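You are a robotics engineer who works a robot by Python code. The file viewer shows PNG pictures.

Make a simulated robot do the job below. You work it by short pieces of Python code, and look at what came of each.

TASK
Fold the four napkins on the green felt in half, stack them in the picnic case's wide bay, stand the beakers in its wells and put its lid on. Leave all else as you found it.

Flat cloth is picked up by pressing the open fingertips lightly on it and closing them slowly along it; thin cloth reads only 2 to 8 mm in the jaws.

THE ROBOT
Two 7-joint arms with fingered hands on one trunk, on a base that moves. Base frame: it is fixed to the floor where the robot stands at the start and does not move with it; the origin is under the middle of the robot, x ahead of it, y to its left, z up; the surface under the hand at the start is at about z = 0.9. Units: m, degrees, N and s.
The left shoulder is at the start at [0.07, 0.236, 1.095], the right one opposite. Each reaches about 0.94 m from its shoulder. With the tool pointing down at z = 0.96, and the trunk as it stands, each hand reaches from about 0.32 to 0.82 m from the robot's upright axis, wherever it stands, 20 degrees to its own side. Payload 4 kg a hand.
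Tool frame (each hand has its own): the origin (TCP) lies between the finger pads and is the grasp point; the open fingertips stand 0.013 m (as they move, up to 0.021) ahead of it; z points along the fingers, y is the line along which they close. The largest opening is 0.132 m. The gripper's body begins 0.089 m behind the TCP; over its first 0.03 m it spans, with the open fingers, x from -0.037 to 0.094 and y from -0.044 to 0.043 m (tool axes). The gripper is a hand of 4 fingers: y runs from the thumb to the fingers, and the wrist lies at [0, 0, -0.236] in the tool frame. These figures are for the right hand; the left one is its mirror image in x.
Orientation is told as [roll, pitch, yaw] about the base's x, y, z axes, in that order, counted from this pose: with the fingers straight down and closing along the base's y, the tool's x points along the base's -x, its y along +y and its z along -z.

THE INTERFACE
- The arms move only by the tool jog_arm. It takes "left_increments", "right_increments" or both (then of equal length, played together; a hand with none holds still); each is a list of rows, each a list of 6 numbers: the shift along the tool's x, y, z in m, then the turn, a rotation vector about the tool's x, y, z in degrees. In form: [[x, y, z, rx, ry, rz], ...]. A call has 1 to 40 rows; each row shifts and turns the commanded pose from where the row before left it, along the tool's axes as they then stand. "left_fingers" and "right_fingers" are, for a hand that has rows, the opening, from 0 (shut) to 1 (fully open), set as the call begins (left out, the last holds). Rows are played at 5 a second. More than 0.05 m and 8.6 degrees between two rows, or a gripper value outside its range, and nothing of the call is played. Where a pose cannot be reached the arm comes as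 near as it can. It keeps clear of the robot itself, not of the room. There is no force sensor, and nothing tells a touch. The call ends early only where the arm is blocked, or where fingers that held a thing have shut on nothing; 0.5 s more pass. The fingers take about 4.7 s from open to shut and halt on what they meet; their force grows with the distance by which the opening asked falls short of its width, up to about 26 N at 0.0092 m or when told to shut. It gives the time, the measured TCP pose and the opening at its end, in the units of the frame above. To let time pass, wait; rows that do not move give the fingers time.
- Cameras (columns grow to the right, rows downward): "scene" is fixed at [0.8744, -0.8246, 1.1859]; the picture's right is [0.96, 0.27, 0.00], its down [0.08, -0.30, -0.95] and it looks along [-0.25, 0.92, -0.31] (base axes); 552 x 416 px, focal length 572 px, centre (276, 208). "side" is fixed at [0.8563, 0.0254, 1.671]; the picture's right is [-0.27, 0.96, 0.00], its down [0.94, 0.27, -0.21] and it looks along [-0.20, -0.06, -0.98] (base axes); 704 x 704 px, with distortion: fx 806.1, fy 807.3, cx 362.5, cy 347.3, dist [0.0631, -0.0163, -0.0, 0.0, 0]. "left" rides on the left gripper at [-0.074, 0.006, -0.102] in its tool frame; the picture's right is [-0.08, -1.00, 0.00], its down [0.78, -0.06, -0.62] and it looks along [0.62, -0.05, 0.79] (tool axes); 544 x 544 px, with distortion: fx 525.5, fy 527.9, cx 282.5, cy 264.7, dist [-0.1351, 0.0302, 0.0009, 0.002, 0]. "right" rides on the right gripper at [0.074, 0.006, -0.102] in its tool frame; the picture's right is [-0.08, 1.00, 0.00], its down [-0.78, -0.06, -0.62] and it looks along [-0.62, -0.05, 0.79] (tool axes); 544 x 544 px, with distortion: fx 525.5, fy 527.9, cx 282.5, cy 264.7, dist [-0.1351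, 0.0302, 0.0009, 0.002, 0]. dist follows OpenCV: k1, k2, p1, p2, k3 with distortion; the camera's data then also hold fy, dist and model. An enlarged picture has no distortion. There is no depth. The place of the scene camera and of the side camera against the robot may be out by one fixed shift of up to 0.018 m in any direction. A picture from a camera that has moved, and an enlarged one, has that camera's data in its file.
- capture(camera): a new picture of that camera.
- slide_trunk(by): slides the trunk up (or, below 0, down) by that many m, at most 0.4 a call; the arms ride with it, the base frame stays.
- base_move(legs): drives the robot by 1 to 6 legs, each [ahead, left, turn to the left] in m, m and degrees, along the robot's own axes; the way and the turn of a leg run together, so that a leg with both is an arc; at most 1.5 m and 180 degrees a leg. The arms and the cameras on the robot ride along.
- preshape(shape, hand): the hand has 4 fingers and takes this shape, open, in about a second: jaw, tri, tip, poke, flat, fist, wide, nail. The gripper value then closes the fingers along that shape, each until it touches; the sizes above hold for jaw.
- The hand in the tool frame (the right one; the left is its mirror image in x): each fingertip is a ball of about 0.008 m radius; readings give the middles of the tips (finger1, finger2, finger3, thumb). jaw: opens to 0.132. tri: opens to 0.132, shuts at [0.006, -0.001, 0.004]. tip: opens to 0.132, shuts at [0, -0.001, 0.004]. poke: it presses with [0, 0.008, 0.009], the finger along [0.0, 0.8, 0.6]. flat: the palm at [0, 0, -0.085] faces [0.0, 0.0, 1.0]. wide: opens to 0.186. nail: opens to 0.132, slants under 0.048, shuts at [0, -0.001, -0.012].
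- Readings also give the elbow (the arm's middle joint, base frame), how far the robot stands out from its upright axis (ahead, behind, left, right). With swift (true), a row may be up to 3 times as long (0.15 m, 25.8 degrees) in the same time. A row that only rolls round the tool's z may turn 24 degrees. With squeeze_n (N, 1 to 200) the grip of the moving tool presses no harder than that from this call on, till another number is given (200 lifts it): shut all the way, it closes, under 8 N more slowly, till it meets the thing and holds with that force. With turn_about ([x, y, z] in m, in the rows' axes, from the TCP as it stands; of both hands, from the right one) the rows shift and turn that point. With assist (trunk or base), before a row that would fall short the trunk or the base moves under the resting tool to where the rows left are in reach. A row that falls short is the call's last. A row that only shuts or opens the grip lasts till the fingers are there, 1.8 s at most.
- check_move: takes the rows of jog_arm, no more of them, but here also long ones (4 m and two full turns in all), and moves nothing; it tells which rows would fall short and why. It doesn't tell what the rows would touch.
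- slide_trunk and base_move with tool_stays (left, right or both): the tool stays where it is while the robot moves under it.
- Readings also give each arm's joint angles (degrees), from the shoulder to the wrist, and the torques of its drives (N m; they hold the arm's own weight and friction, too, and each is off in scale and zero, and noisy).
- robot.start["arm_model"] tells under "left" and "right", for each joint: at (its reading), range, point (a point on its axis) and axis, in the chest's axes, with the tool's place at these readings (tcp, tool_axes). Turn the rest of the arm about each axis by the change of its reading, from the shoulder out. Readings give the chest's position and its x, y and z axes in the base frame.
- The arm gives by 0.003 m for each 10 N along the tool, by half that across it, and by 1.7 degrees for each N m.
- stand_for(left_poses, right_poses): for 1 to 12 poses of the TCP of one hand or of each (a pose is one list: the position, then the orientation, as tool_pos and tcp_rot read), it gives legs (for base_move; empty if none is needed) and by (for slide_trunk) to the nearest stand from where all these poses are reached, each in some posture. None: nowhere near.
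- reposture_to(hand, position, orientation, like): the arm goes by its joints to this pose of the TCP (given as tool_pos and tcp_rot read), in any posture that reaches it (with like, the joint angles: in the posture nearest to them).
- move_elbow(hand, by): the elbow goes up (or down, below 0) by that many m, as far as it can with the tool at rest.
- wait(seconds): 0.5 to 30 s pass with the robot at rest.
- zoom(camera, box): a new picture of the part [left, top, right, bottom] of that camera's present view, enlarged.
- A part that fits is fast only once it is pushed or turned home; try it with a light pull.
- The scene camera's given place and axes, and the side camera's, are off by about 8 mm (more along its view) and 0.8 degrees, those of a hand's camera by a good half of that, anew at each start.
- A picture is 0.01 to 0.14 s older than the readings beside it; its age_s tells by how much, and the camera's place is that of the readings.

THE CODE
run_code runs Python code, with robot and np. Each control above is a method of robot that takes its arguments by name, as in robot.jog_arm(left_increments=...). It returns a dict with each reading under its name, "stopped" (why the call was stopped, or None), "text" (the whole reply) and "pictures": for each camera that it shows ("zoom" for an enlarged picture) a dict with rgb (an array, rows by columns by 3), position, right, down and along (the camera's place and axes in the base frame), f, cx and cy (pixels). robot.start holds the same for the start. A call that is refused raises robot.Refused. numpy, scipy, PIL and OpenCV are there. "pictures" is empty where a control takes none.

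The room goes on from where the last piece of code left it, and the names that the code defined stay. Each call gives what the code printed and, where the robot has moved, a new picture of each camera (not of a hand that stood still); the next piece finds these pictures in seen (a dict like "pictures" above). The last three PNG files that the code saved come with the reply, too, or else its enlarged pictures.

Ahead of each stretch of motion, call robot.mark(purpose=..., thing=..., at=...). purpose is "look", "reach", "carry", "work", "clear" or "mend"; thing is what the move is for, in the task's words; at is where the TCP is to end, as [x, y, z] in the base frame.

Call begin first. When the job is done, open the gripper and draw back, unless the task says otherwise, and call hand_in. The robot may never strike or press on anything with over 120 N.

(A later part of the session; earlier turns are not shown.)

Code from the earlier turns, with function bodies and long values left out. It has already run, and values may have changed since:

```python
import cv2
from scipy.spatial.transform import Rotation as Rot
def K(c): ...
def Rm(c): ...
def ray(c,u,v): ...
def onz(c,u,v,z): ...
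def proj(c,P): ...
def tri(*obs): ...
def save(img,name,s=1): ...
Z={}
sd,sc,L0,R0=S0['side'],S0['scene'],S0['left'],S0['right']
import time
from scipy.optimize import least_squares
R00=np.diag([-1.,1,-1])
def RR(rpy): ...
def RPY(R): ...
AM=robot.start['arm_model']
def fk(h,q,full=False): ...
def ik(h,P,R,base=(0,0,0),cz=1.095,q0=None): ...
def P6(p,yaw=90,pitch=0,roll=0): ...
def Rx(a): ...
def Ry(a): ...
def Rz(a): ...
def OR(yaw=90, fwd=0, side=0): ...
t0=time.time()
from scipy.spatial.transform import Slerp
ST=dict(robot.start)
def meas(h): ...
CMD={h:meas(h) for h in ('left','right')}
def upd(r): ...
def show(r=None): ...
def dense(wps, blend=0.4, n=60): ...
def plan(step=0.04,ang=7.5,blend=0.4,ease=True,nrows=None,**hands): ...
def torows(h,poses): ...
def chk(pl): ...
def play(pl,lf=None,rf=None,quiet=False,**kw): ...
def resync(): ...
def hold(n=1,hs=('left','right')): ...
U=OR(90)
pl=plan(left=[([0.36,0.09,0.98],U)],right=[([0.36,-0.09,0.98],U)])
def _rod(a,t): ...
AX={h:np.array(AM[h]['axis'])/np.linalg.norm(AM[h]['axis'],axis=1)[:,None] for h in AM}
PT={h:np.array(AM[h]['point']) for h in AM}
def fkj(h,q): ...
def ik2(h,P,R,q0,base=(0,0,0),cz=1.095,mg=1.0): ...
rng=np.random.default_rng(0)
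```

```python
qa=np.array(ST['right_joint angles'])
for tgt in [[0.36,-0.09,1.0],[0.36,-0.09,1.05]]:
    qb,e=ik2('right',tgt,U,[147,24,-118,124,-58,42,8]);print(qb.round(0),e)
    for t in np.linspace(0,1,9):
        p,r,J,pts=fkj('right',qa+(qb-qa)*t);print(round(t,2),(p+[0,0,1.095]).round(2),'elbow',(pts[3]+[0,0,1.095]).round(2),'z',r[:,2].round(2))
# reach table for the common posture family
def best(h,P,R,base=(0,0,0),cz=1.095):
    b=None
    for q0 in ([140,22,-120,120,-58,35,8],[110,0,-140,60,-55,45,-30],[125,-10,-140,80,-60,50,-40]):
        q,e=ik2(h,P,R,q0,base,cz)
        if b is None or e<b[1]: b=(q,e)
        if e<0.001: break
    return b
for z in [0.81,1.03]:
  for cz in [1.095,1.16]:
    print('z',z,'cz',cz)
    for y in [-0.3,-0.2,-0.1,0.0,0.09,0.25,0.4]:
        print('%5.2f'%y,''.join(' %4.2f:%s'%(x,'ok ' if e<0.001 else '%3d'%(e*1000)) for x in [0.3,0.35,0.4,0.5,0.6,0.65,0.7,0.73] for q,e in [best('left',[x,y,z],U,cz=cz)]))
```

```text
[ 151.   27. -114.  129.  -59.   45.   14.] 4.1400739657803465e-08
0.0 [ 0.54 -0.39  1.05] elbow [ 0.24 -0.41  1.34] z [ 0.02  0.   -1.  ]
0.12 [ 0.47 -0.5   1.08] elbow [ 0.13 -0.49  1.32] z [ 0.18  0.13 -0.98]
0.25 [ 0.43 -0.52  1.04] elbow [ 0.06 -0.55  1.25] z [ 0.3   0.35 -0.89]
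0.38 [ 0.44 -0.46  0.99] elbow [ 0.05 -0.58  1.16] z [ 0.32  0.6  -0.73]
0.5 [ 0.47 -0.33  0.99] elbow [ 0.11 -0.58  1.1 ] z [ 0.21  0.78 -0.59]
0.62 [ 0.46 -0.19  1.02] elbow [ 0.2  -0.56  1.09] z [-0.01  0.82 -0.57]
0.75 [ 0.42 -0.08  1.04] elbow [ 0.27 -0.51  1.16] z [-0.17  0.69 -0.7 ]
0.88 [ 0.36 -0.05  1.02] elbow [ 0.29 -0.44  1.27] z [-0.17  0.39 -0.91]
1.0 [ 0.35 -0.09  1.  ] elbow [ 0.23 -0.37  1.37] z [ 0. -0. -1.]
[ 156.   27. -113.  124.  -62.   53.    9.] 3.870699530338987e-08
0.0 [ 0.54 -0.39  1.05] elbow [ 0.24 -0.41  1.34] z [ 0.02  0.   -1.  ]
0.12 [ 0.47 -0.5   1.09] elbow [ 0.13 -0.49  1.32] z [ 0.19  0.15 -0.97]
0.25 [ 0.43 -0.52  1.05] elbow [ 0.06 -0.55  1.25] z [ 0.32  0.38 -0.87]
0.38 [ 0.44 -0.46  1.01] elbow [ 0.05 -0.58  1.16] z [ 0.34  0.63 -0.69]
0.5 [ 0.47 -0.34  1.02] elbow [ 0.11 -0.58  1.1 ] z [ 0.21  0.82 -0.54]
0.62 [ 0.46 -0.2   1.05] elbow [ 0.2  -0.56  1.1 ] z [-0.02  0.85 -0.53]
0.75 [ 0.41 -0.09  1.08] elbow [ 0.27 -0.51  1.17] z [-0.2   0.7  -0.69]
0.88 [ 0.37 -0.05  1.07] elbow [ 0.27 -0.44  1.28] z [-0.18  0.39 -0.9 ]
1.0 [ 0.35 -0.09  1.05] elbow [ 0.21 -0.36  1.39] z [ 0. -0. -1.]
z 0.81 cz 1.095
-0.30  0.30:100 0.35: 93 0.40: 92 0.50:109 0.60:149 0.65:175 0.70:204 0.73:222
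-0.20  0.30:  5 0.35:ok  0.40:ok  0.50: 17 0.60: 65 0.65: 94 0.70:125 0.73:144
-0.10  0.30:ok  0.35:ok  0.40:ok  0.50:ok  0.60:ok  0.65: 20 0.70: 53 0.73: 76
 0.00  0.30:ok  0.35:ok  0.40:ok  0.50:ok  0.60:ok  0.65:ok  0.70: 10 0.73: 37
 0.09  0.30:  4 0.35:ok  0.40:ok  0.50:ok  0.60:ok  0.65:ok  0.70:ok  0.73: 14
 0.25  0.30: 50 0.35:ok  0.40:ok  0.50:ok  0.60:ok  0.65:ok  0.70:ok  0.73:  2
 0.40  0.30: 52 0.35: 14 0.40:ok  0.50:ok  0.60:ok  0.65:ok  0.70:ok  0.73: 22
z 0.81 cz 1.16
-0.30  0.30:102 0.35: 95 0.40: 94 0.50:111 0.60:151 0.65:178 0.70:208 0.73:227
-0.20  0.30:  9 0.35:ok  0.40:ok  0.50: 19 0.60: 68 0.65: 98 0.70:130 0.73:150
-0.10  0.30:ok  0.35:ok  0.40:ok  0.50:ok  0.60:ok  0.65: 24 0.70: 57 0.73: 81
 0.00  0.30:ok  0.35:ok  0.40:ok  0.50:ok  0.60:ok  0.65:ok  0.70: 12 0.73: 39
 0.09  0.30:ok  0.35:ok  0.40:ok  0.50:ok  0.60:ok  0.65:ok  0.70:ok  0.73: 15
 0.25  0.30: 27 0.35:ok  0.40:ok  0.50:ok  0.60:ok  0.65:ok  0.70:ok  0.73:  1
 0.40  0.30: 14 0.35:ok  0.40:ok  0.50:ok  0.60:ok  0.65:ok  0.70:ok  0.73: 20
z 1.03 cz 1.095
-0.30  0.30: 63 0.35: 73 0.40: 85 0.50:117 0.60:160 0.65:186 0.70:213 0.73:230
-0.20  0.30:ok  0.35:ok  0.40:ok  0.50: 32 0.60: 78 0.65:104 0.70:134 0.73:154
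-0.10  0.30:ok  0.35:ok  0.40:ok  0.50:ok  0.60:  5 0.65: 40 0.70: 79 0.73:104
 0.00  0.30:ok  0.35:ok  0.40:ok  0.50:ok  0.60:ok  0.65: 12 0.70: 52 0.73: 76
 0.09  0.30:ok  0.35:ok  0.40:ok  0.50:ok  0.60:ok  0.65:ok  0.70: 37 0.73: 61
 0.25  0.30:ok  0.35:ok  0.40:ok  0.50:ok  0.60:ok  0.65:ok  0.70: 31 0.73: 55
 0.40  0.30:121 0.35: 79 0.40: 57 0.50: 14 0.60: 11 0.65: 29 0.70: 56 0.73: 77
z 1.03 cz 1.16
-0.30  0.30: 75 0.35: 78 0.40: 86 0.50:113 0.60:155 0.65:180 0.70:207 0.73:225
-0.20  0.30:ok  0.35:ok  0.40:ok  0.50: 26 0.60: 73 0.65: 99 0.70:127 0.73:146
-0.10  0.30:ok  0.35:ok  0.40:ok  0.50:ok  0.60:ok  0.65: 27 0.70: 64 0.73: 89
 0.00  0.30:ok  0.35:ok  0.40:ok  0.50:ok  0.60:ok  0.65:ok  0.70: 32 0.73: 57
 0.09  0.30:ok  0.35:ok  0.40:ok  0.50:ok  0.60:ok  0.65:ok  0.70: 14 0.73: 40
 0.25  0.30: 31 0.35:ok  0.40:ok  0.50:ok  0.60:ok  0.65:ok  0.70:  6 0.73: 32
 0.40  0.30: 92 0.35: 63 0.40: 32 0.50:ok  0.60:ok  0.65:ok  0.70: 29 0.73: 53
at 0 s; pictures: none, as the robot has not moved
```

```python
qb,e=ik2('right',[0.37,-0.10,1.0],OR(60),[147,24,-118,124,-58,42,8]);print(qb,e)
robot.mark(purpose='reach',thing='napkins on the green felt',at=[0.37,-0.10,1.0])
r=robot.reposture_to(hand='right',position=[0.37,-0.10,1.0],orientation=[0,0,60],like=[float(x) for x in qb]);upd(r)
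CMD['right']=(np.array([0.37,-0.10,1.0]),OR(60))
print(r['text']);show()
```

```text
[ 149.3474   28.1926 -113.8302  128.1372  -61.7108   44.5356   40.2406] 1.4237756982999684e-07
time: 7.8
left_tool_pos: [0.5545, 0.1452, 1.0494]
left_tcp_rot: [-0.3, 0.5, 0.1]
left_gripper_width: 0.132
left_shape: jaw
left_fingertips: [[-0.0229, 0.0734, 0.0039], [-0.0001, 0.0745, 0.0046], [0.0228, 0.0738, 0.0048], [0.0002, -0.0756, 0.0039]]
left_joint angles: [142.9, 15.2, -130.0, 84.9, -75.0, 52.3, -121.8]
left_joint torques: [16.54, 1.49, 6.81, -7.4, -0.14, -0.09, 0.0]
left_elbow: [0.292, 0.3029, 1.3559]
right_tool_pos: [0.3701, -0.0997, 0.9995]
right_tcp_rot: [0.1, 0.1, 59.9]
right_gripper_width: 0.132
right_shape: jaw
right_fingertips: [[0.0228, 0.0748, 0.0049], [0.0002, 0.074, 0.0038], [-0.023, 0.0748, 0.0041], [-0.0002, -0.0765, 0.0043]]
right_joint angles: [147.2, 28.7, -110.8, 127.8, -64.9, 44.0, 39.9]
right_joint torques: [11.91, -1.23, 6.31, -5.05, -0.09, 0.17, 0.25]
right_elbow: [0.252, -0.3769, 1.3571]
trunk travel left (down, up): [-0.575, 0.365]
robot x, y, heading: [-0.0036, 0.0001, 0.0]
stands out: [0.66, 0.29, 0.38, 0.45]
chest position: [0.0034, -0.0001, 1.0952]
chest axes: [[1.0, 0.0, -0.0032], [0.0, 1.0, 0.0001], [0.0032, -0.0001, 1.0]]
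left [0.5545 0.1452 1.0494] [-0.3  0.5  0.1] w 0.132 err [-0.1  0.7  0.3] 0.1 q [142.9, 15.2, -130.0, 84.9, -75.0, 52.3, -121.8] tq [16.54, 1.49, 6.81, -7.4]
right [ 0.3701 -0.0997  0.9995] [ 0.1  0.1 59.9] w 0.132 err [ 0.1  0.3 -0.5] 0.2 q [147.2, 28.7, -110.8, 127.8, -64.9, 44.0, 39.9] tq [11.91, -1.23, 6.31, -5.05]
t 7.8 base [-0.0036, 0.0001, 0.0] chest [0.0034, -0.0001, 1.0952] stopped None
at 8 s; pictures: scene, right, side
```

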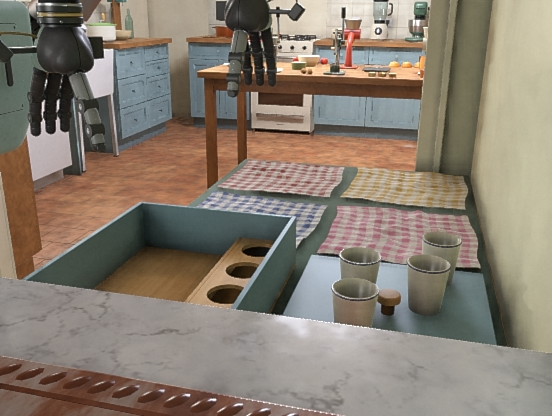

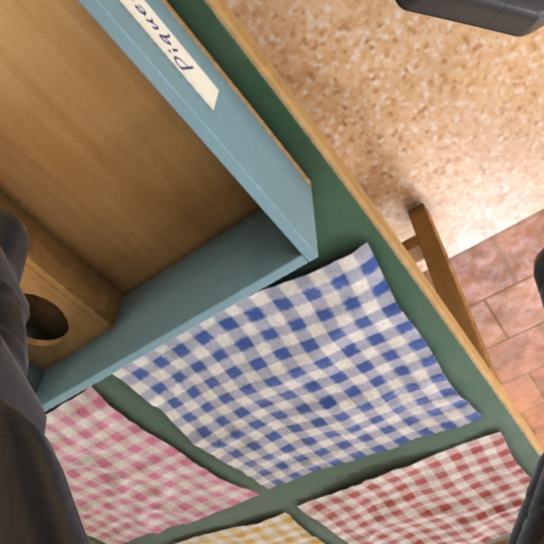

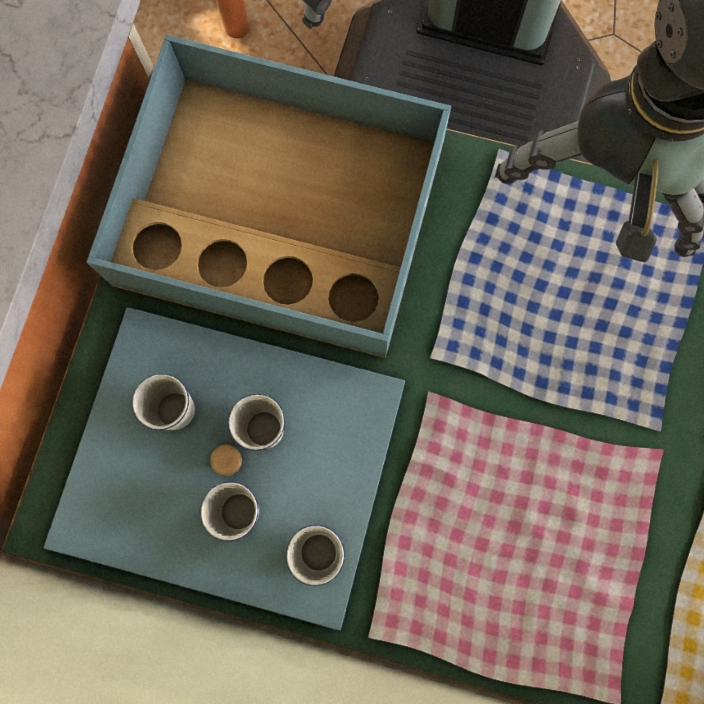

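```python
R1=seen['right']
print('leg foot',onz(R1,408,211,0),onz(R1,423,203,0))
for z in (0.05,0.15,0.25): print('base',z,[onz(R1,*p,z) for p in [(398,6),(520,35),(543,28)]])
print('table edge',[onz(R1,*p,0.8) for p in [(205,0),(400,260),(535,470)]])
print('blue near -y',tri((R1,367,243),(L0,366,211)),tri((R1,367,243),(sd,499,150)))
print('blue near +y',tri((R1,483,417),(L0,47,183)))
print('case top near +y',tri((R1,317,259),(L0,472,269)))
print('case bot near +y',tri((R1,311,182),(L0,444,207)))
print('blue far +y',tri((R1,268,488),(sd,661,430)))
print('blue far -y',tri((R1,112,374),(sd,431,357)))
print('pink near -y',tri((R1,92,386),(Z['nap'],157,85)))
print('pink near +y',tri((R1,257,494),(Z['nap'],624,199)))
print('case top far +y',tri((R1,36,398),(Z['case'],559,571)))
Z['r1a']=robot.zoom(camera='right', box=[220,150,440,370])['pictures']['zoom']
Z['r1b']=robot.zoom(camera='right', box=[0,230,240,470])['pictures']['zoom']
Z['r1c']=robot.zoom(camera='right', box=[240,300,544,544])['pictures']['zoom']
```

```text
leg foot [0.4628 0.5875 0.    ] [0.4214 0.5876 0.    ]
base 0.05 [array([0.2632, 0.1315, 0.05  ]), array([0.083 , 0.3105, 0.05  ]), array([0.0379, 0.3223, 0.05  ])]
base 0.15 [array([0.2693, 0.1036, 0.15  ]), array([0.1063, 0.2657, 0.15  ]), array([0.0654, 0.2763, 0.15  ])]
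base 0.25 [array([0.2755, 0.0758, 0.25  ]), array([0.1296, 0.2208, 0.25  ]), array([0.093 , 0.2304, 0.25  ])]
table edge [array([ 0.3935, -0.1386,  0.8   ]), array([0.3883, 0.0785, 0.8   ]), array([0.3929, 0.4354, 0.8   ])]
blue near -y (array([0.4032, 0.0617, 0.7871]), [0.0012, 0.0012]) (array([0.404, 0.063, 0.785]), [0.001, 0.001])
blue near +y (array([0.41  , 0.3229, 0.7854]), [0.0007, 0.0007])
case top near +y (array([ 0.4123, -0.0019,  0.8679]), [0.0009, 0.0009])
case bot near +y (array([ 0.4107, -0.0033,  0.7842]), [0.0012, 0.0012])
blue far +y (array([0.6745, 0.3129, 0.7823]), [0.0001, 0.0001])
blue far -y (array([0.6656, 0.0524, 0.7919]), [0.002, 0.002])
pink near -y (array([0.7034, 0.0593, 0.7846]), [0.0015, 0.0015])
pink near +y (array([0.6951, 0.3195, 0.7814]), [0.0007, 0.0007])
case top far +y (array([ 0.6709, -0.0011,  0.854 ]), [0.0013, 0.0013])
at 8 s; pictures: 022_zoom.png, 023_zoom.png, 024_zoom.png
```

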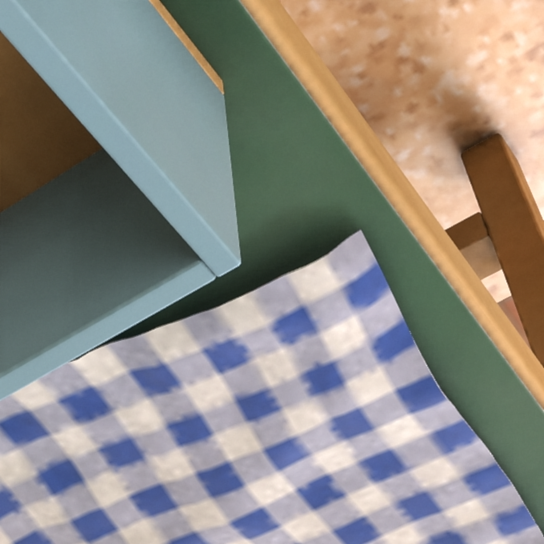

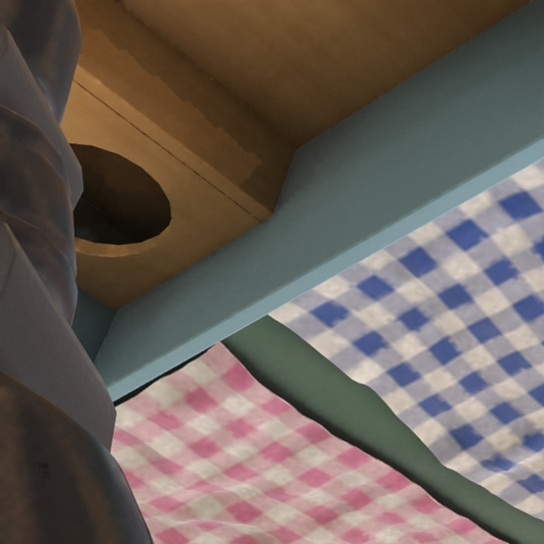

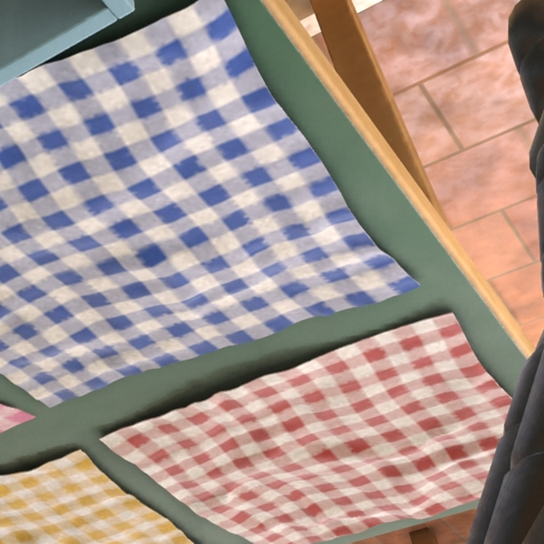

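```python
def basepose(): return np.array(ST['robot x, y, heading'],float)
def drive(x,y,hd=0.0,**kw):
    b=basepose();d=Rz(b[2]).T@np.array([x-b[0],y-b[1],0]);th=hd-b[2]
    a=np.radians(th)
    if abs(a)>1e-3:
        V=np.array([[np.sin(a),-(1-np.cos(a))],[1-np.cos(a),np.sin(a)]])/a;d[:2]=np.linalg.solve(V,d[:2])
    r=robot.base_move(legs=[[float(d[0]),float(d[1]),float(th)]],**kw);upd(r);resync();show();return r
robot.mark(purpose='reach',thing='blue napkin',at=[0.52,0.09,1.0])
r=drive(0.15,0.19);print(r['text'])
```

```text
left [0.7074 0.3375 1.0486] [-0.3  0.6  0.3] w 0.132 err [0. 0. 0.] 0.0 q [142.9, 15.2, -130.1, 84.9, -75.0, 52.4, -121.8] tq [17.04, 1.47, 7.39, -7.04]
right [0.5237 0.0916 0.9995] [ 0.1  0.1 60.1] w 0.132 err [0. 0. 0.] 0.0 q [147.2, 28.7, -110.8, 127.7, -64.9, 44.1, 39.8] tq [12.08, -1.48, 6.33, -5.04]
t 10.1 base [0.1523, 0.1902, 0.3] chest [0.1569, 0.1902, 1.0951] stopped None
time: 10.1
left_tool_pos: [0.7074, 0.3375, 1.0486]
left_tcp_rot: [-0.3, 0.6, 0.3]
left_gripper_width: 0.132
left_shape: jaw
left_fingertips: [[-0.0229, 0.0734, 0.0039], [-0.0001, 0.0745, 0.0046], [0.0228, 0.0738, 0.0048], [0.0002, -0.0756, 0.0039]]
left_joint angles: [142.9, 15.2, -130.1, 84.9, -75.0, 52.4, -121.8]
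left_joint torques: [17.04, 1.47, 7.39, -7.04, -0.25, -0.16, 0.09]
left_elbow: [0.444, 0.494, 1.3559]
right_tool_pos: [0.5237, 0.0916, 0.9995]
right_tcp_rot: [0.1, 0.1, 60.1]
right_gripper_width: 0.132
right_shape: jaw
right_fingertips: [[0.0228, 0.0748, 0.0049], [0.0002, 0.074, 0.0038], [-0.023, 0.0748, 0.0041], [-0.0002, -0.0765, 0.0043]]
right_joint angles: [147.2, 28.7, -110.8, 127.7, -64.9, 44.1, 39.8]
right_joint torques: [12.08, -1.48, 6.33, -5.04, -0.14, 0.22, 0.18]
right_elbow: [0.4061, -0.186, 1.3572]
trunk travel left (down, up): [-0.575, 0.365]
robot x, y, heading: [0.1523, 0.1902, 0.3]
stands out: [0.66, 0.29, 0.38, 0.45]
chest position: [0.1569, 0.1902, 1.0951]
chest axes: [[1.0, 0.0034, -0.0038], [-0.0034, 1.0, -0.0003], [0.0038, 0.0003, 1.0]]
at 10 s; pictures: scene, right, left, side
```

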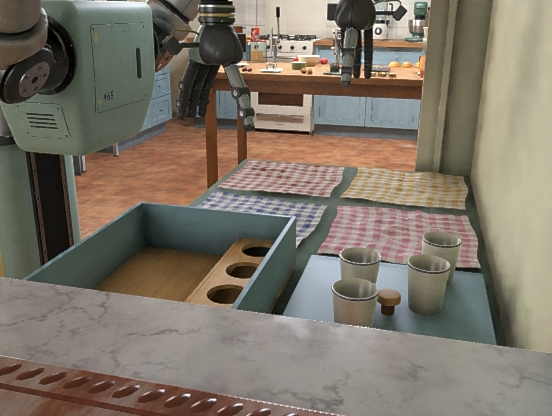

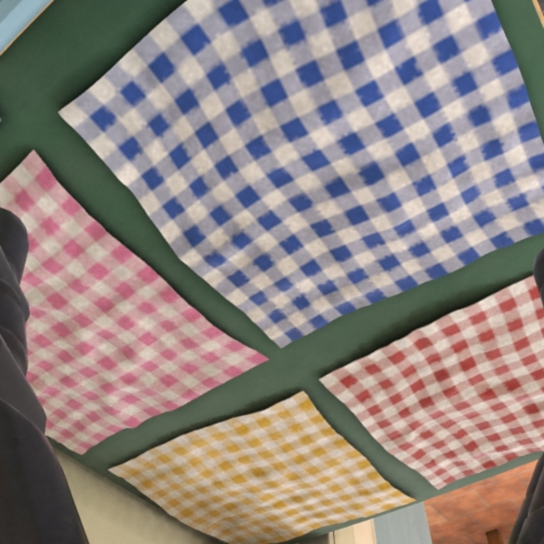

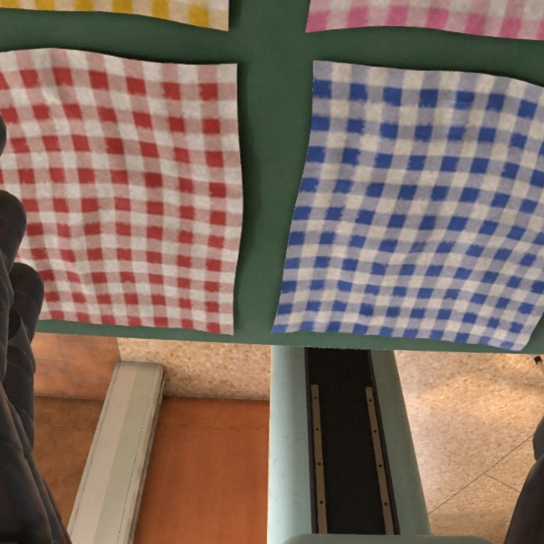

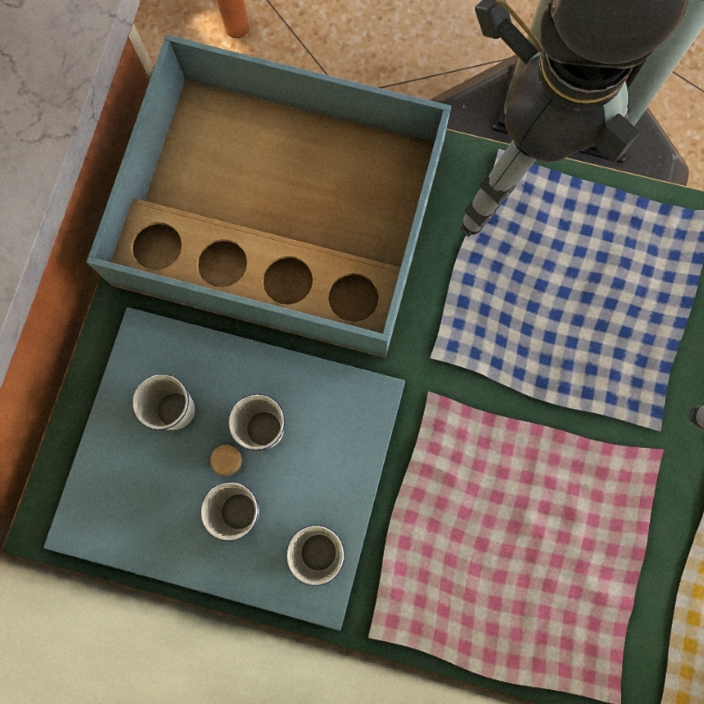

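```python
R2,L2=seen['right'],seen['left']
a=robot.zoom(camera='scene', box=[140,0,420,150])['pictures']['zoom']
b=robot.zoom(camera='side', box=[440,0,704,264])['pictures']['zoom']
P,R=meas('right')
for n,(u,v) in dict(box=((263,47),(617,138)),cam=((168,48),(492,18)),thumb=((250,125),(470,228))).items():
    X,e=tri((sc,*u),(sd,*v));print(n,X,e,R.T@(X-P))
```

```text
box [0.5744 0.1266 1.1484] [0.0141, 0.0141] [-0.0554 -0.0263 -0.1491]
cam [0.476  0.0152 1.1394] [0.009, 0.009] [ 0.0903  0.0035 -0.1398]
thumb [0.5945 0.0459 1.0232] [0.0054, 0.0054] [ 0.0044 -0.0841 -0.0238]
at 10 s; pictures: 027_zoom.png, 028_zoom.png
```

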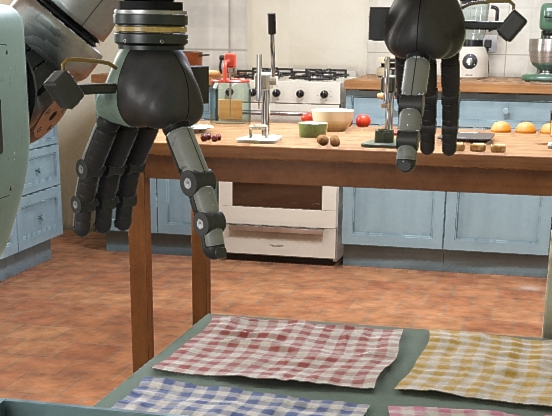

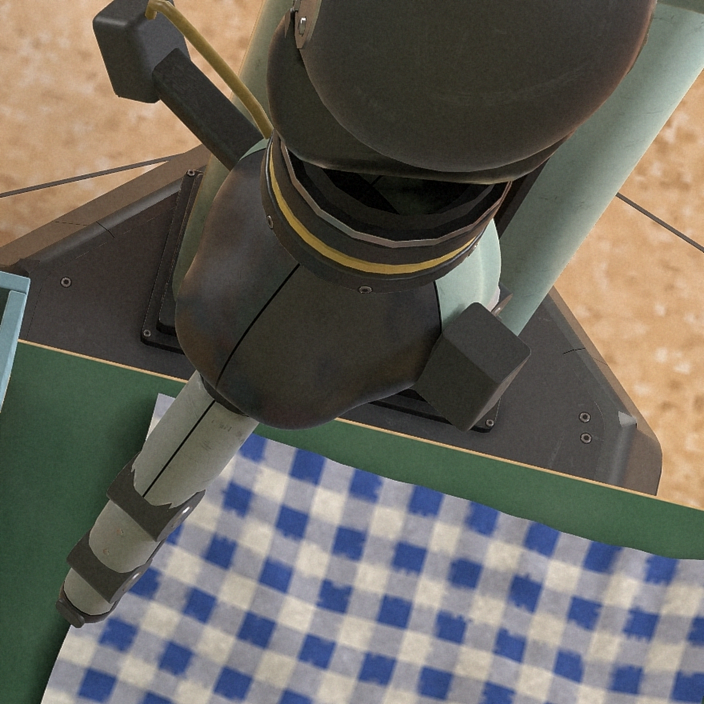

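```python
TOOL={}
def tag(c,kind,name=None):
    c=dict(c);c['kind']=kind;c['name']=name
    if kind in('left','right'): c['tool']=meas(kind)
    return c
V={'L0':(L0,'left'),'L2':(L2,'left'),'R0':(R0,'right'),'R1':(R1,'right'),'R2':(R2,'right'),'r1a':(Z['r1a'],'right'),'r1b':(Z['r1b'],'right'),'r1c':(Z['r1c'],'right'),
   'sd':(sd,'side'),'case':(Z['case'],'side'),'lid':(Z['lid'],'side'),'nap':(Z['nap'],'side'),'sc':(sc,'scene'),'zsc':(Z['sc'],'scene'),'sc2':(Z['sc2'],'scene'),'sc3':(Z['sc3'],'scene'),'sc4':(Z['sc4'],'scene')}
OBS={
'b_nm':[('L0',366,211),('sd',499,150),('r1a',361,230),('L2',523,349)],
'b_np':[('L0',47,183),('r1c',420,284),('L2',272,332),('sc2',76,180)],
'b_fp':[('R2',280,348),('L2',313,60),('nap',619,162),('sc2',475,227)],
'b_fm':[('R2',58,111),('nap',161,17)],
'p_nm':[('R2',35,150),('nap',157,85),('r1b',220,342),('sc2',439,390)],
'p_np':[('R2',270,359),('L2',306,31),('nap',624,199),('sc3',24,229)],
'p_fp':[('R2',82,455),('nap',535,700),('sc3',475,262)],
'p_fm':[('nap',37,573),('zsc',507,259)],
'r_fm':[('R2',319,379),('L2',237,64),('r1c',101,437),('sc2',484,197)],
'r_nm':[('L2',233,334),('r1c',453,313),('sc2',93,162)],
'r_fp':[('R2',438,489),('sc2',532,95)],
'y_nm':[('R2',304,390),('L2',228,30),('r1c',81,449),('sc3',35,198)],
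'y_fm':[('R2',108,470),('sd',662,697),('sc3',467,241)],
'y_np':[('R2',416,500),('sc3',97,96)],
'c_np':[('L0',472,269),('case',669,168),('r1a',241,264),('sc',141,203)],
'c_fp':[('case',559,571),('sc2',367,265)],
'c_fm':[('R0',411,237),('case',30,441)],
'l_np':[('sc2',419,398),('lid',659,178)],
'l_fp':[('zsc',509,267),('lid',546,617)],
'l_fm':[('R0',407,405),('lid',25,471)],
'l_nm':[('R0',420,238),('lid',169,49)][1:],
'well0':[('R0',469,136),('case',152,413)],
'well3':[('sc2',231,384),('case',498,503)],
'knob':[('sc4',256,256),('lid',342,319)],
'bA':[('sc4',147,239),('lid',229,216)],'bB':[('sc4',163,132),('lid',396,251)],'bC':[('sc4',386,157),('lid',349,409)],'bD':[('sc4',429,78),('lid',500,486)],
}
CAL={k:np.zeros(6) for k in('left','right','side','scene')}
def fix(c,kind,x=None,extra=None):
    x=CAL[kind] if x is None else x
    if extra is not None: x=x+extra
    R=Rm(c);u,s_,vt=np.linalg.svd(R);R=u@vt
    o=dict(c);o['position']=np.array(c['position'])+R@x[:3];R2_=R@Rot.from_rotvec(x[3:]).as_matrix()
    o['right'],o['down'],o['along']=R2_.T;return o
def BA(verbose=True):
    names=[k for k in OBS if len(OBS[k])>=2];kinds=list(CAL)
    grp={}
    for v,(c,k) in V.items():
        if k in('left','right'): grp[v]=tuple(np.round(c['position'],3))
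    gs=sorted(set(grp.values()))
    X0=np.array([tri(*[(fix(*V[v]),u,w) for v,u,w in OBS[k]])[0] for k in names])
    loc={(k,v):None for k in names for v,_,_ in OBS[k]}
    for k in names:
        for v,u,w in OBS[k]:
            c=V[v][0];o,r=ray(c,u,w);q=np.linalg.solve(Rm(c),r);loc[k,v]=q[:2]/q[2]
    def un(x): return {k:x[6*i:6*i+6] for i,k in enumerate(kinds)},x[24:24+6*len(gs)].reshape(-1,6),x[24+6*len(gs):].reshape(-1,3)
    def f(x,det=False):
        cal,ex,X=un(x);cs={v:fix(c,k,cal[k],ex[gs.index(grp[v])] if v in grp else None) for v,(c,k) in V.items()}
        res=[];lab=[]
        for i,k in enumerate(names):
            for v,_,_ in OBS[k]:
                c=cs[v];q=(X[i]-c['position'])@Rm(c);res.append((q[:2]/q[2]-loc[k,v])/(0.002 if v in grp else 0.001));lab.append((k,v))
        if det: return res,lab
        pr=[cal[k]/(np.r_[[0.003]*3,[0.005]*3] if k in('left','right') else np.r_[[0.015]*3,[0.01]*3]) for k in kinds]
        return np.r_[np.ravel(res),np.ravel(pr),(ex/np.r_[[0.0015]*3,[0.002]*3]).ravel()]
    s=least_squares(f,np.r_[np.concatenate([CAL[k] for k in kinds]),np.zeros(6*len(gs)),X0.ravel()],x_scale=0.01,loss='soft_l1',f_scale=2)
    cal,ex,X=un(s.x);CAL.update(cal)
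    if verbose:
        for k in kinds: print(k,(cal[k][:3]*1000).round(1),np.degrees(cal[k][3:]).round(2))
        for r_,l in zip(*f(s.x,True)):
            if np.linalg.norm(r_)>2: print('big',l,r_)
    return dict(zip(names,X))
PTS=BA()
for k,v in PTS.items(): print(k,v)
```

```text
left [ 0.3 -0.6  1.1] [ 0.12 -0.2  -0.02]
right [ 0.7  2.8 -0.1] [0.08 0.   0.11]
side [-2.7  0.5  6.3] [ 0.03  0.36 -0.19]
scene [-0.9  1.9 17. ] [-1.17  0.13 -0.75]
big ('y_fm', 'sd') [-2.0514  9.6982]
big ('y_fm', 'sc3') [-5.7458 -2.2452]
big ('c_fp', 'case') [-0.2052  2.6249]
big ('c_fp', 'sc2') [-3.1758 -0.4721]
b_nm [0.4046 0.0638 0.7877]
b_np [0.4108 0.3235 0.7865]
b_fp [0.674  0.3132 0.7857]
b_fm [0.6667 0.0519 0.7908]
p_nm [0.7029 0.0609 0.7876]
p_np [0.6922 0.3205 0.7837]
p_fp [0.9543 0.3269 0.7892]
p_fm [0.9646 0.0662 0.794 ]
r_fm [0.6676 0.3654 0.7876]
r_nm [0.4055 0.362  0.7872]
r_fp [0.6581 0.6214 0.7879]
y_nm [0.6893 0.3724 0.7865]
y_fm [0.9439 0.3626 0.7922]
y_np [0.6924 0.6331 0.7864]
c_np [ 0.4125 -0.0003  0.8673]
c_fp [0.6759 0.0031 0.8711]
c_fm [ 0.6842 -0.3125  0.8718]
l_np [0.6993 0.0317 0.796 ]
l_fp [0.9646 0.037  0.7985]
l_fm [ 0.9709 -0.2806  0.7966]
well0 [ 0.6364 -0.2662  0.8258]
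well3 [ 0.6314 -0.0458  0.8265]
knob [ 0.8358 -0.1239  0.8253]
bA [ 0.7996 -0.1961  0.8634]
bB [ 0.7925 -0.0998  0.864 ]
bC [ 0.8823 -0.0983  0.8643]
bD [ 0.8986 -0.0071  0.8647]
at 10 s; pictures: none, as the robot has not moved
```

```python
OBS['y_fm']=[('R2',108,470),('sc3',467,241)]
PTS=BA()
def cam(k): return fix(seen[k],k)
def ortho(c,z,x0,x1,y0,y1,res=0.001,grid=0.05,marks=()):
    # picture: up = +x, left = +y
    xs=np.arange(x1,x0,-res);ys=np.arange(y1,y0,-res);X,Y=np.meshgrid(xs,ys,indexing='ij')
    P=np.stack([X,Y,np.full_like(X,z)],-1).reshape(-1,3);q=(P-c['position'])@Rm(c)
    a=q[:,0]/q[:,2];b=q[:,1]/q[:,2];r2=a*a+b*b;d=c.get('dist',None);d=np.zeros(5) if d is None else d
    k=1+d[0]*r2+d[1]*r2*r2
    u=c['f']*(a*k+2*d[2]*a*b+d[3]*(r2+2*a*a))+c['cx'];v=c.get('fy',c['f'])*(b*k+d[2]*(r2+2*b*b)+2*d[3]*a*b)+c['cy']
    bad=(q[:,2]<=0.01)|(r2>1.5);u[bad]=-9;v[bad]=-9
    im=cv2.remap(np.ascontiguousarray(c['rgb']),u.reshape(X.shape).astype(np.float32),v.reshape(X.shape).astype(np.float32),cv2.INTER_CUBIC)
    if grid:
        ov=im.copy()
        for x in np.arange(np.ceil(x0/grid)*grid,x1,grid):
            i=int(round((x1-x)/res));cv2.line(ov,(0,i),(im.shape[1],i),(255,255,0),1);cv2.putText(im,'%.2f'%x,(2,i-2),0,0.4,(255,255,255),1);cv2.putText(ov,'%.2f'%x,(2,i-2),0,0.4,(255,255,255),1)
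        for y in np.arange(np.ceil(y0/grid)*grid,y1,grid):
            j=int(round((y1-y)/res));cv2.line(ov,(j,0),(j,im.shape[0]),(255,255,0),1);cv2.putText(im,'%.2f'%y,(j+2,12),0,0.4,(255,255,255),1);cv2.putText(ov,'%.2f'%y,(j+2,12),0,0.4,(255,255,255),1)
        im=cv2.addWeighted(im,0.65,ov,0.35,0)
    for m in marks: cv2.drawMarker(im,(int(round((y1-m[1])/res)),int(round((x1-m[0])/res))),(0,255,255),cv2.MARKER_CROSS,10,1)
    return im
A=ortho(cam('side'),0.787,0.37,1.0,0.0,0.68);B=ortho(cam('right'),0.787,0.37,1.0,0.0,0.68);C=ortho(cam('left'),0.787,0.37,1.0,0.0,0.68)
save(A,'o1.png');save(B,'o2.png');save(C,'o3.png')
UB=OR(88.5)
pl=plan(left=[([0.541,0.273,0.85],UB)],right=[([0.537,0.103,0.85],UB)]);chk(pl)
```

```text
left [ 0.3 -0.3  0.7] [ 0.1  -0.2  -0.01]
right [0.8 2.7 0.3] [0.02 0.01 0.18]
side [3.9 0.  5.4] [ 0.01 -0.04 -0.3 ]
scene [-1.2  3.5 15.4] [-1.07  0.15 -0.59]
big ('c_fp', 'case') [-0.21   2.733]
big ('c_fp', 'sc2') [-3.3834 -0.4718]
every row is in reach
left fingertips at the last pose, as now bent (base frame): [[0.466, 0.298, 0.846], [0.465, 0.275, 0.846], [0.465, 0.252, 0.846], [0.615, 0.271, 0.847]]
right fingertips at the last pose, as now bent (base frame): [[0.462, 0.081, 0.845], [0.463, 0.104, 0.845], [0.463, 0.127, 0.845], [0.613, 0.101, 0.846]]
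at 10 s; pictures: scene, side, o1.png, o2.png, o3.png
```

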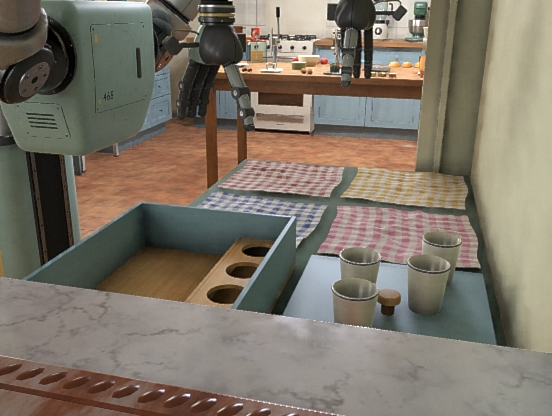

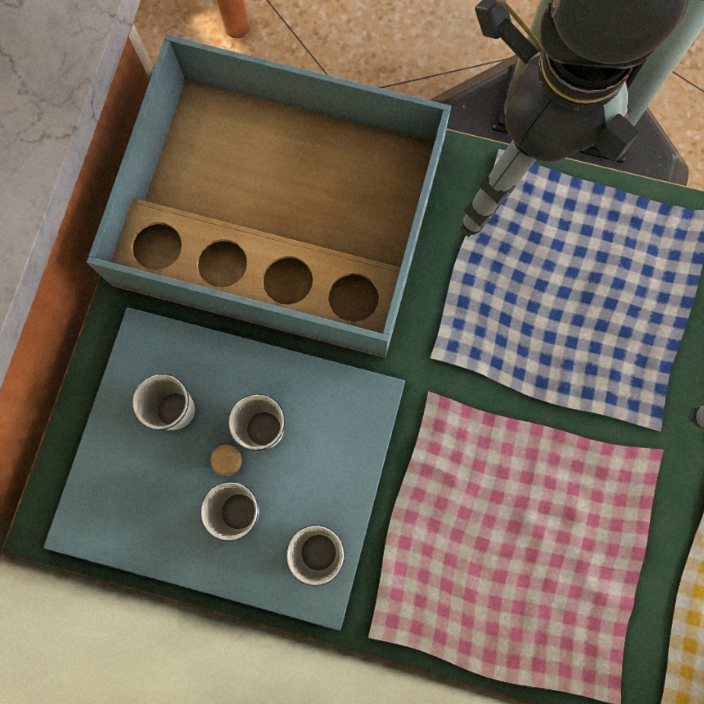

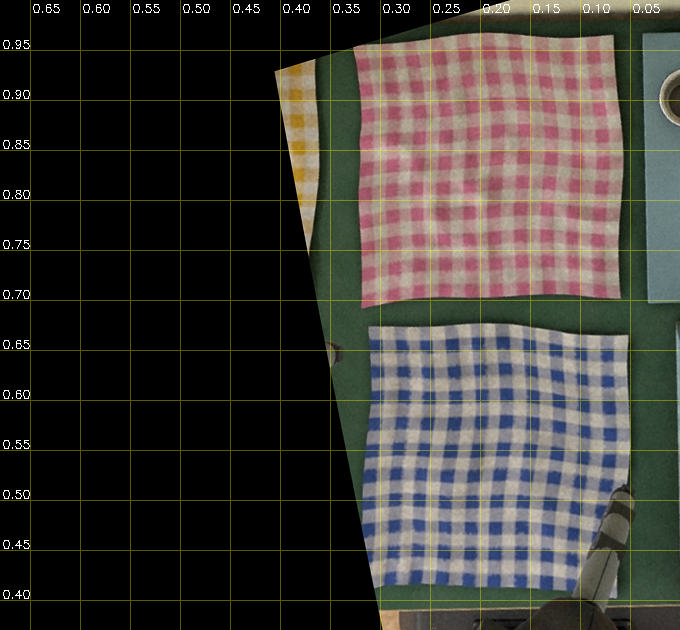

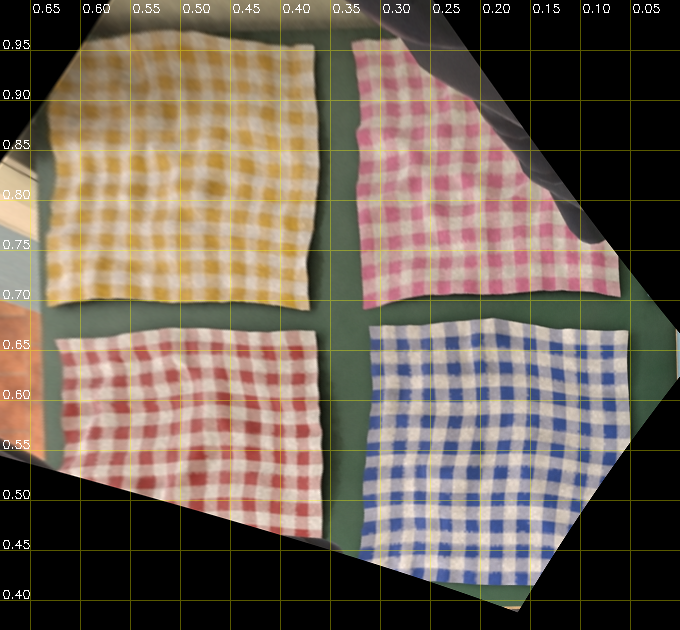

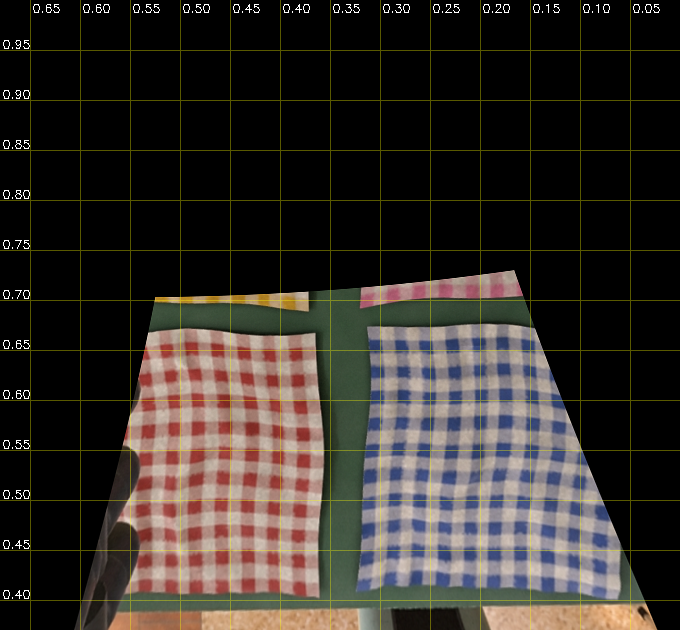

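```python
UB=OR(88)
robot.mark(purpose='reach',thing='blue napkin',at=[0.538,0.103,0.799])
pl=plan(left=[([0.544,0.273,0.84],UB)],right=[([0.538,0.103,0.84],UB)])
r=play(pl,lf=0.38,rf=0.38)
print(r['left_fingertips'],r['right_fingertips'])
```

```text
left [0.5433 0.2731 0.8402] [-0.2 -0.1 88. ] w 0.0498 err [-0.7  0.1  0.2] 0.2 q [120.8, 23.9, -111.8, 128.4, -66.2, 16.4, 10.4] tq [15.05, 0.56, 9.1, -3.54]
right [0.538  0.1027 0.8401] [ 0.   0.2 88.1] w 0.0505 err [ 0.  -0.3  0.1] 0.2 q [129.3, 21.3, -121.3, 130.4, -55.6, 18.4, 16.7] tq [15.43, -0.1, 6.43, -2.68]
t 13.5 base [0.1524, 0.1903, 0.3] chest [0.1564, 0.1901, 1.0947] stopped None
[[-0.0227, 0.033, 0.0058], [-0.0002, 0.0327, 0.006], [0.0231, 0.0335, 0.0062], [0.0003, -0.0348, 0.0034]] [[0.0234, 0.0325, 0.0046], [0.0005, 0.0322, 0.0054], [-0.0239, 0.0339, 0.0045], [0.0005, -0.0349, 0.0042]]
at 14 s; pictures: scene, right, left, side
```

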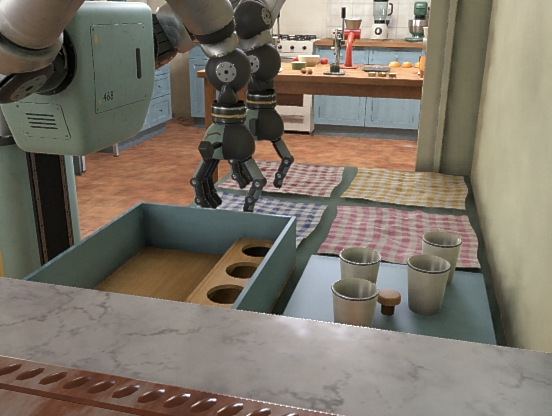

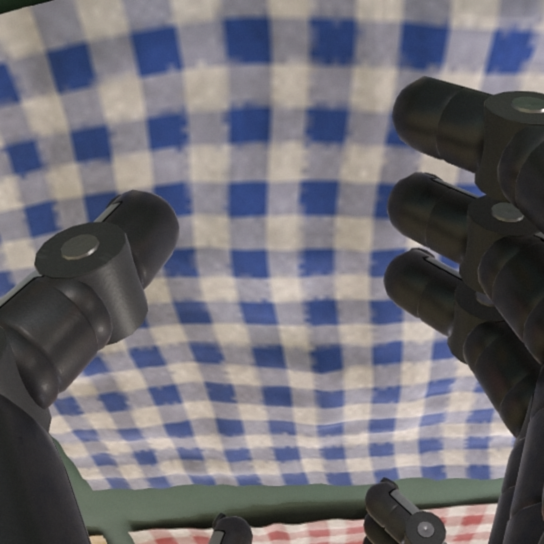

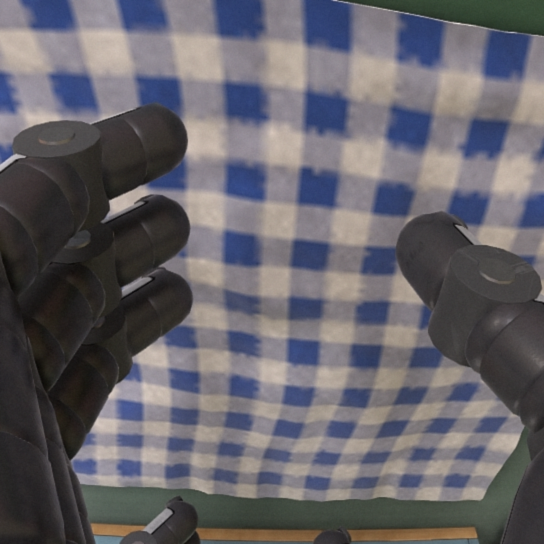

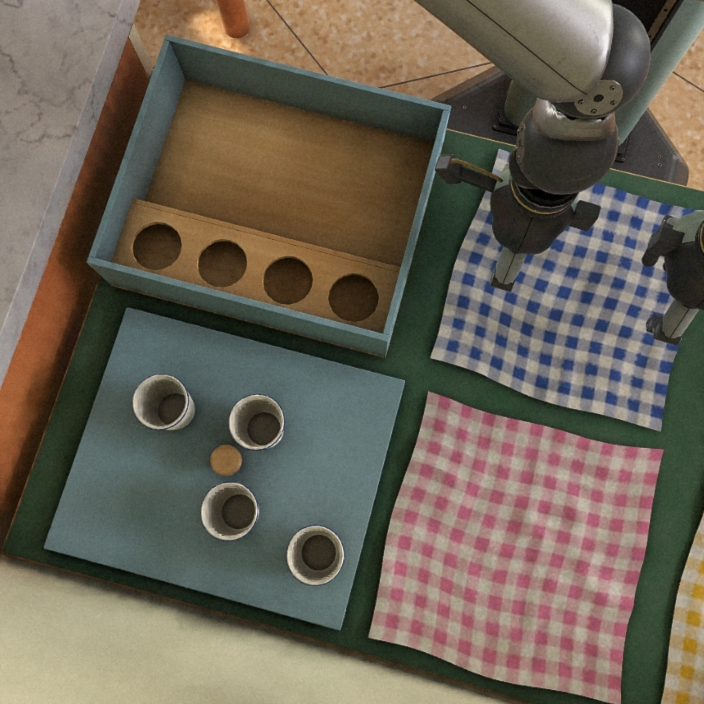

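```python
cl,cr=cam('left'),cam('right')
def sweep(c1,c2,box,zs):
    out=[]
    for z in zs:
        a=ortho(c1,z,*box,grid=0).astype(float)[...,0];b=ortho(c2,z,*box,grid=0).astype(float)[...,0]
        a-=a.mean();b-=b.mean();out.append((a*b).sum()/np.sqrt((a*a).sum()*(b*b).sum()+1e-9))
    i=int(np.argmax(out));return round(float(zs[i]),4),round(out[i],2)
zs=np.arange(0.775,0.80,0.0005)
for y in [0.08,0.12,0.16,0.20,0.24,0.28]:
    print(y,sweep(cl,cr,(0.52,0.56,y-0.02,y+0.02),zs),sweep(cl,fix(R2,'right'),(0.52,0.56,y-0.02,y+0.02),zs),sweep(cr,fix(L2,'left'),(0.52,0.56,y-0.02,y+0.02),zs))
save(np.hstack([ortho(c,0.787,0.39,0.69,0.03,0.35,marks=[(0.544,0.273),(0.538,0.103)]) for c in (cl,cr,fix(L2,'left'))]),'o1.png',1.4)
```

```text
0.08 (0.784, np.float64(0.88)) (0.7975, np.float64(0.69)) (0.8, np.float64(-0.08))
0.12 (0.7855, np.float64(0.91)) (0.785, np.float64(0.87)) (0.7875, np.float64(0.64))
0.16 (0.7855, np.float64(0.86)) (0.7855, np.float64(0.85)) (0.7885, np.float64(0.61))
0.2 (0.785, np.float64(0.78)) (0.7845, np.float64(0.82)) (0.788, np.float64(0.51))
0.24 (0.787, np.float64(0.86)) (0.786, np.float64(0.86)) (0.7895, np.float64(0.62))
0.28 (0.784, np.float64(0.91)) (0.7825, np.float64(0.9)) (0.787, np.float64(0.67))
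at 14 s; pictures: o1.png
```

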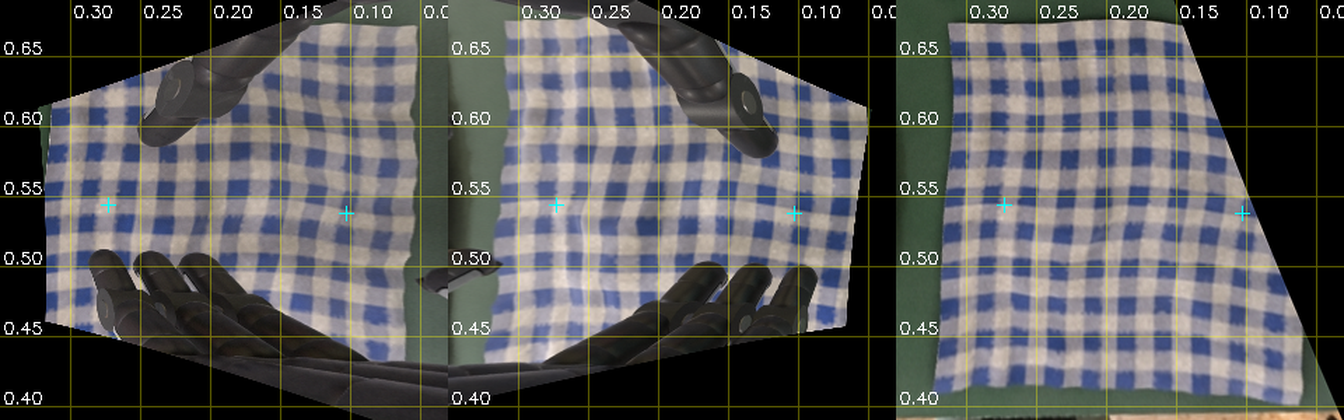

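```python
def shift(d,dr=None,**kw):
    dr=d if dr is None else dr
    return plan(left=[(CMD['left'][0]+np.array(d),CMD['left'][1])],right=[(CMD['right'][0]+np.array(dr),CMD['right'][1])],**kw)
def tips(): 
    for h in('left','right'): print(h,np.array(ST[h+'_fingertips'])[:,1:].round(4).tolist())
r=play(shift([0,0,-0.039],step=0.015));tips()
r=play(shift([0,0,-0.005],nrows=1));tips()
```

```text
left [0.5427 0.2728 0.802 ] [-0.1 -0.2 88. ] w 0.0498 err [-1.3 -0.2  1. ] 0.2 q [116.1, 22.6, -114.5, 127.7, -64.8, 10.5, 10.1] tq [15.17, 1.84, 9.46, -2.41]
right [0.5384 0.1024 0.8008] [ 0.   0.2 88.1] w 0.0505 err [ 0.4 -0.6 -0.2] 0.2 q [124.5, 19.4, -124.3, 129.7, -53.9, 12.2, 16.4] tq [15.28, -0.11, 6.52, -1.68]
t 14.7 base [0.1524, 0.1903, 0.3] chest [0.1565, 0.1901, 1.0947] stopped None
left [[0.033, 0.0058], [0.0327, 0.006], [0.0335, 0.0062], [-0.0348, 0.0034]]
right [[0.0325, 0.0046], [0.0322, 0.0054], [0.0339, 0.0045], [-0.0349, 0.0042]]
left [0.5433 0.2728 0.7975] [-0.1 -0.1 88. ] w 0.0498 err [-0.7 -0.2  1.5] 0.1 q [115.5, 22.5, -114.8, 127.4, -64.6, 9.9, 9.8] tq [13.47, 0.81, 8.12, -2.02]
right [0.5376 0.103  0.796 ] [ 0.1  0.3 88.1] w 0.0505 err [-0.4  0.   0. ] 0.3 q [123.8, 19.1, -124.5, 129.5, -53.8, 11.6, 16.4] tq [16.58, 0.13, 6.29, -1.57]
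t 15.4 base [0.1524, 0.1903, 0.3] chest [0.1565, 0.19, 1.0948] stopped None
left [[0.033, 0.0058], [0.0327, 0.006], [0.0335, 0.0062], [-0.0348, 0.0034]]
right [[0.0325, 0.0046], [0.0322, 0.0054], [0.0339, 0.0045], [-0.0349, 0.0042]]
at 15 s; pictures: scene, right, left, side
```

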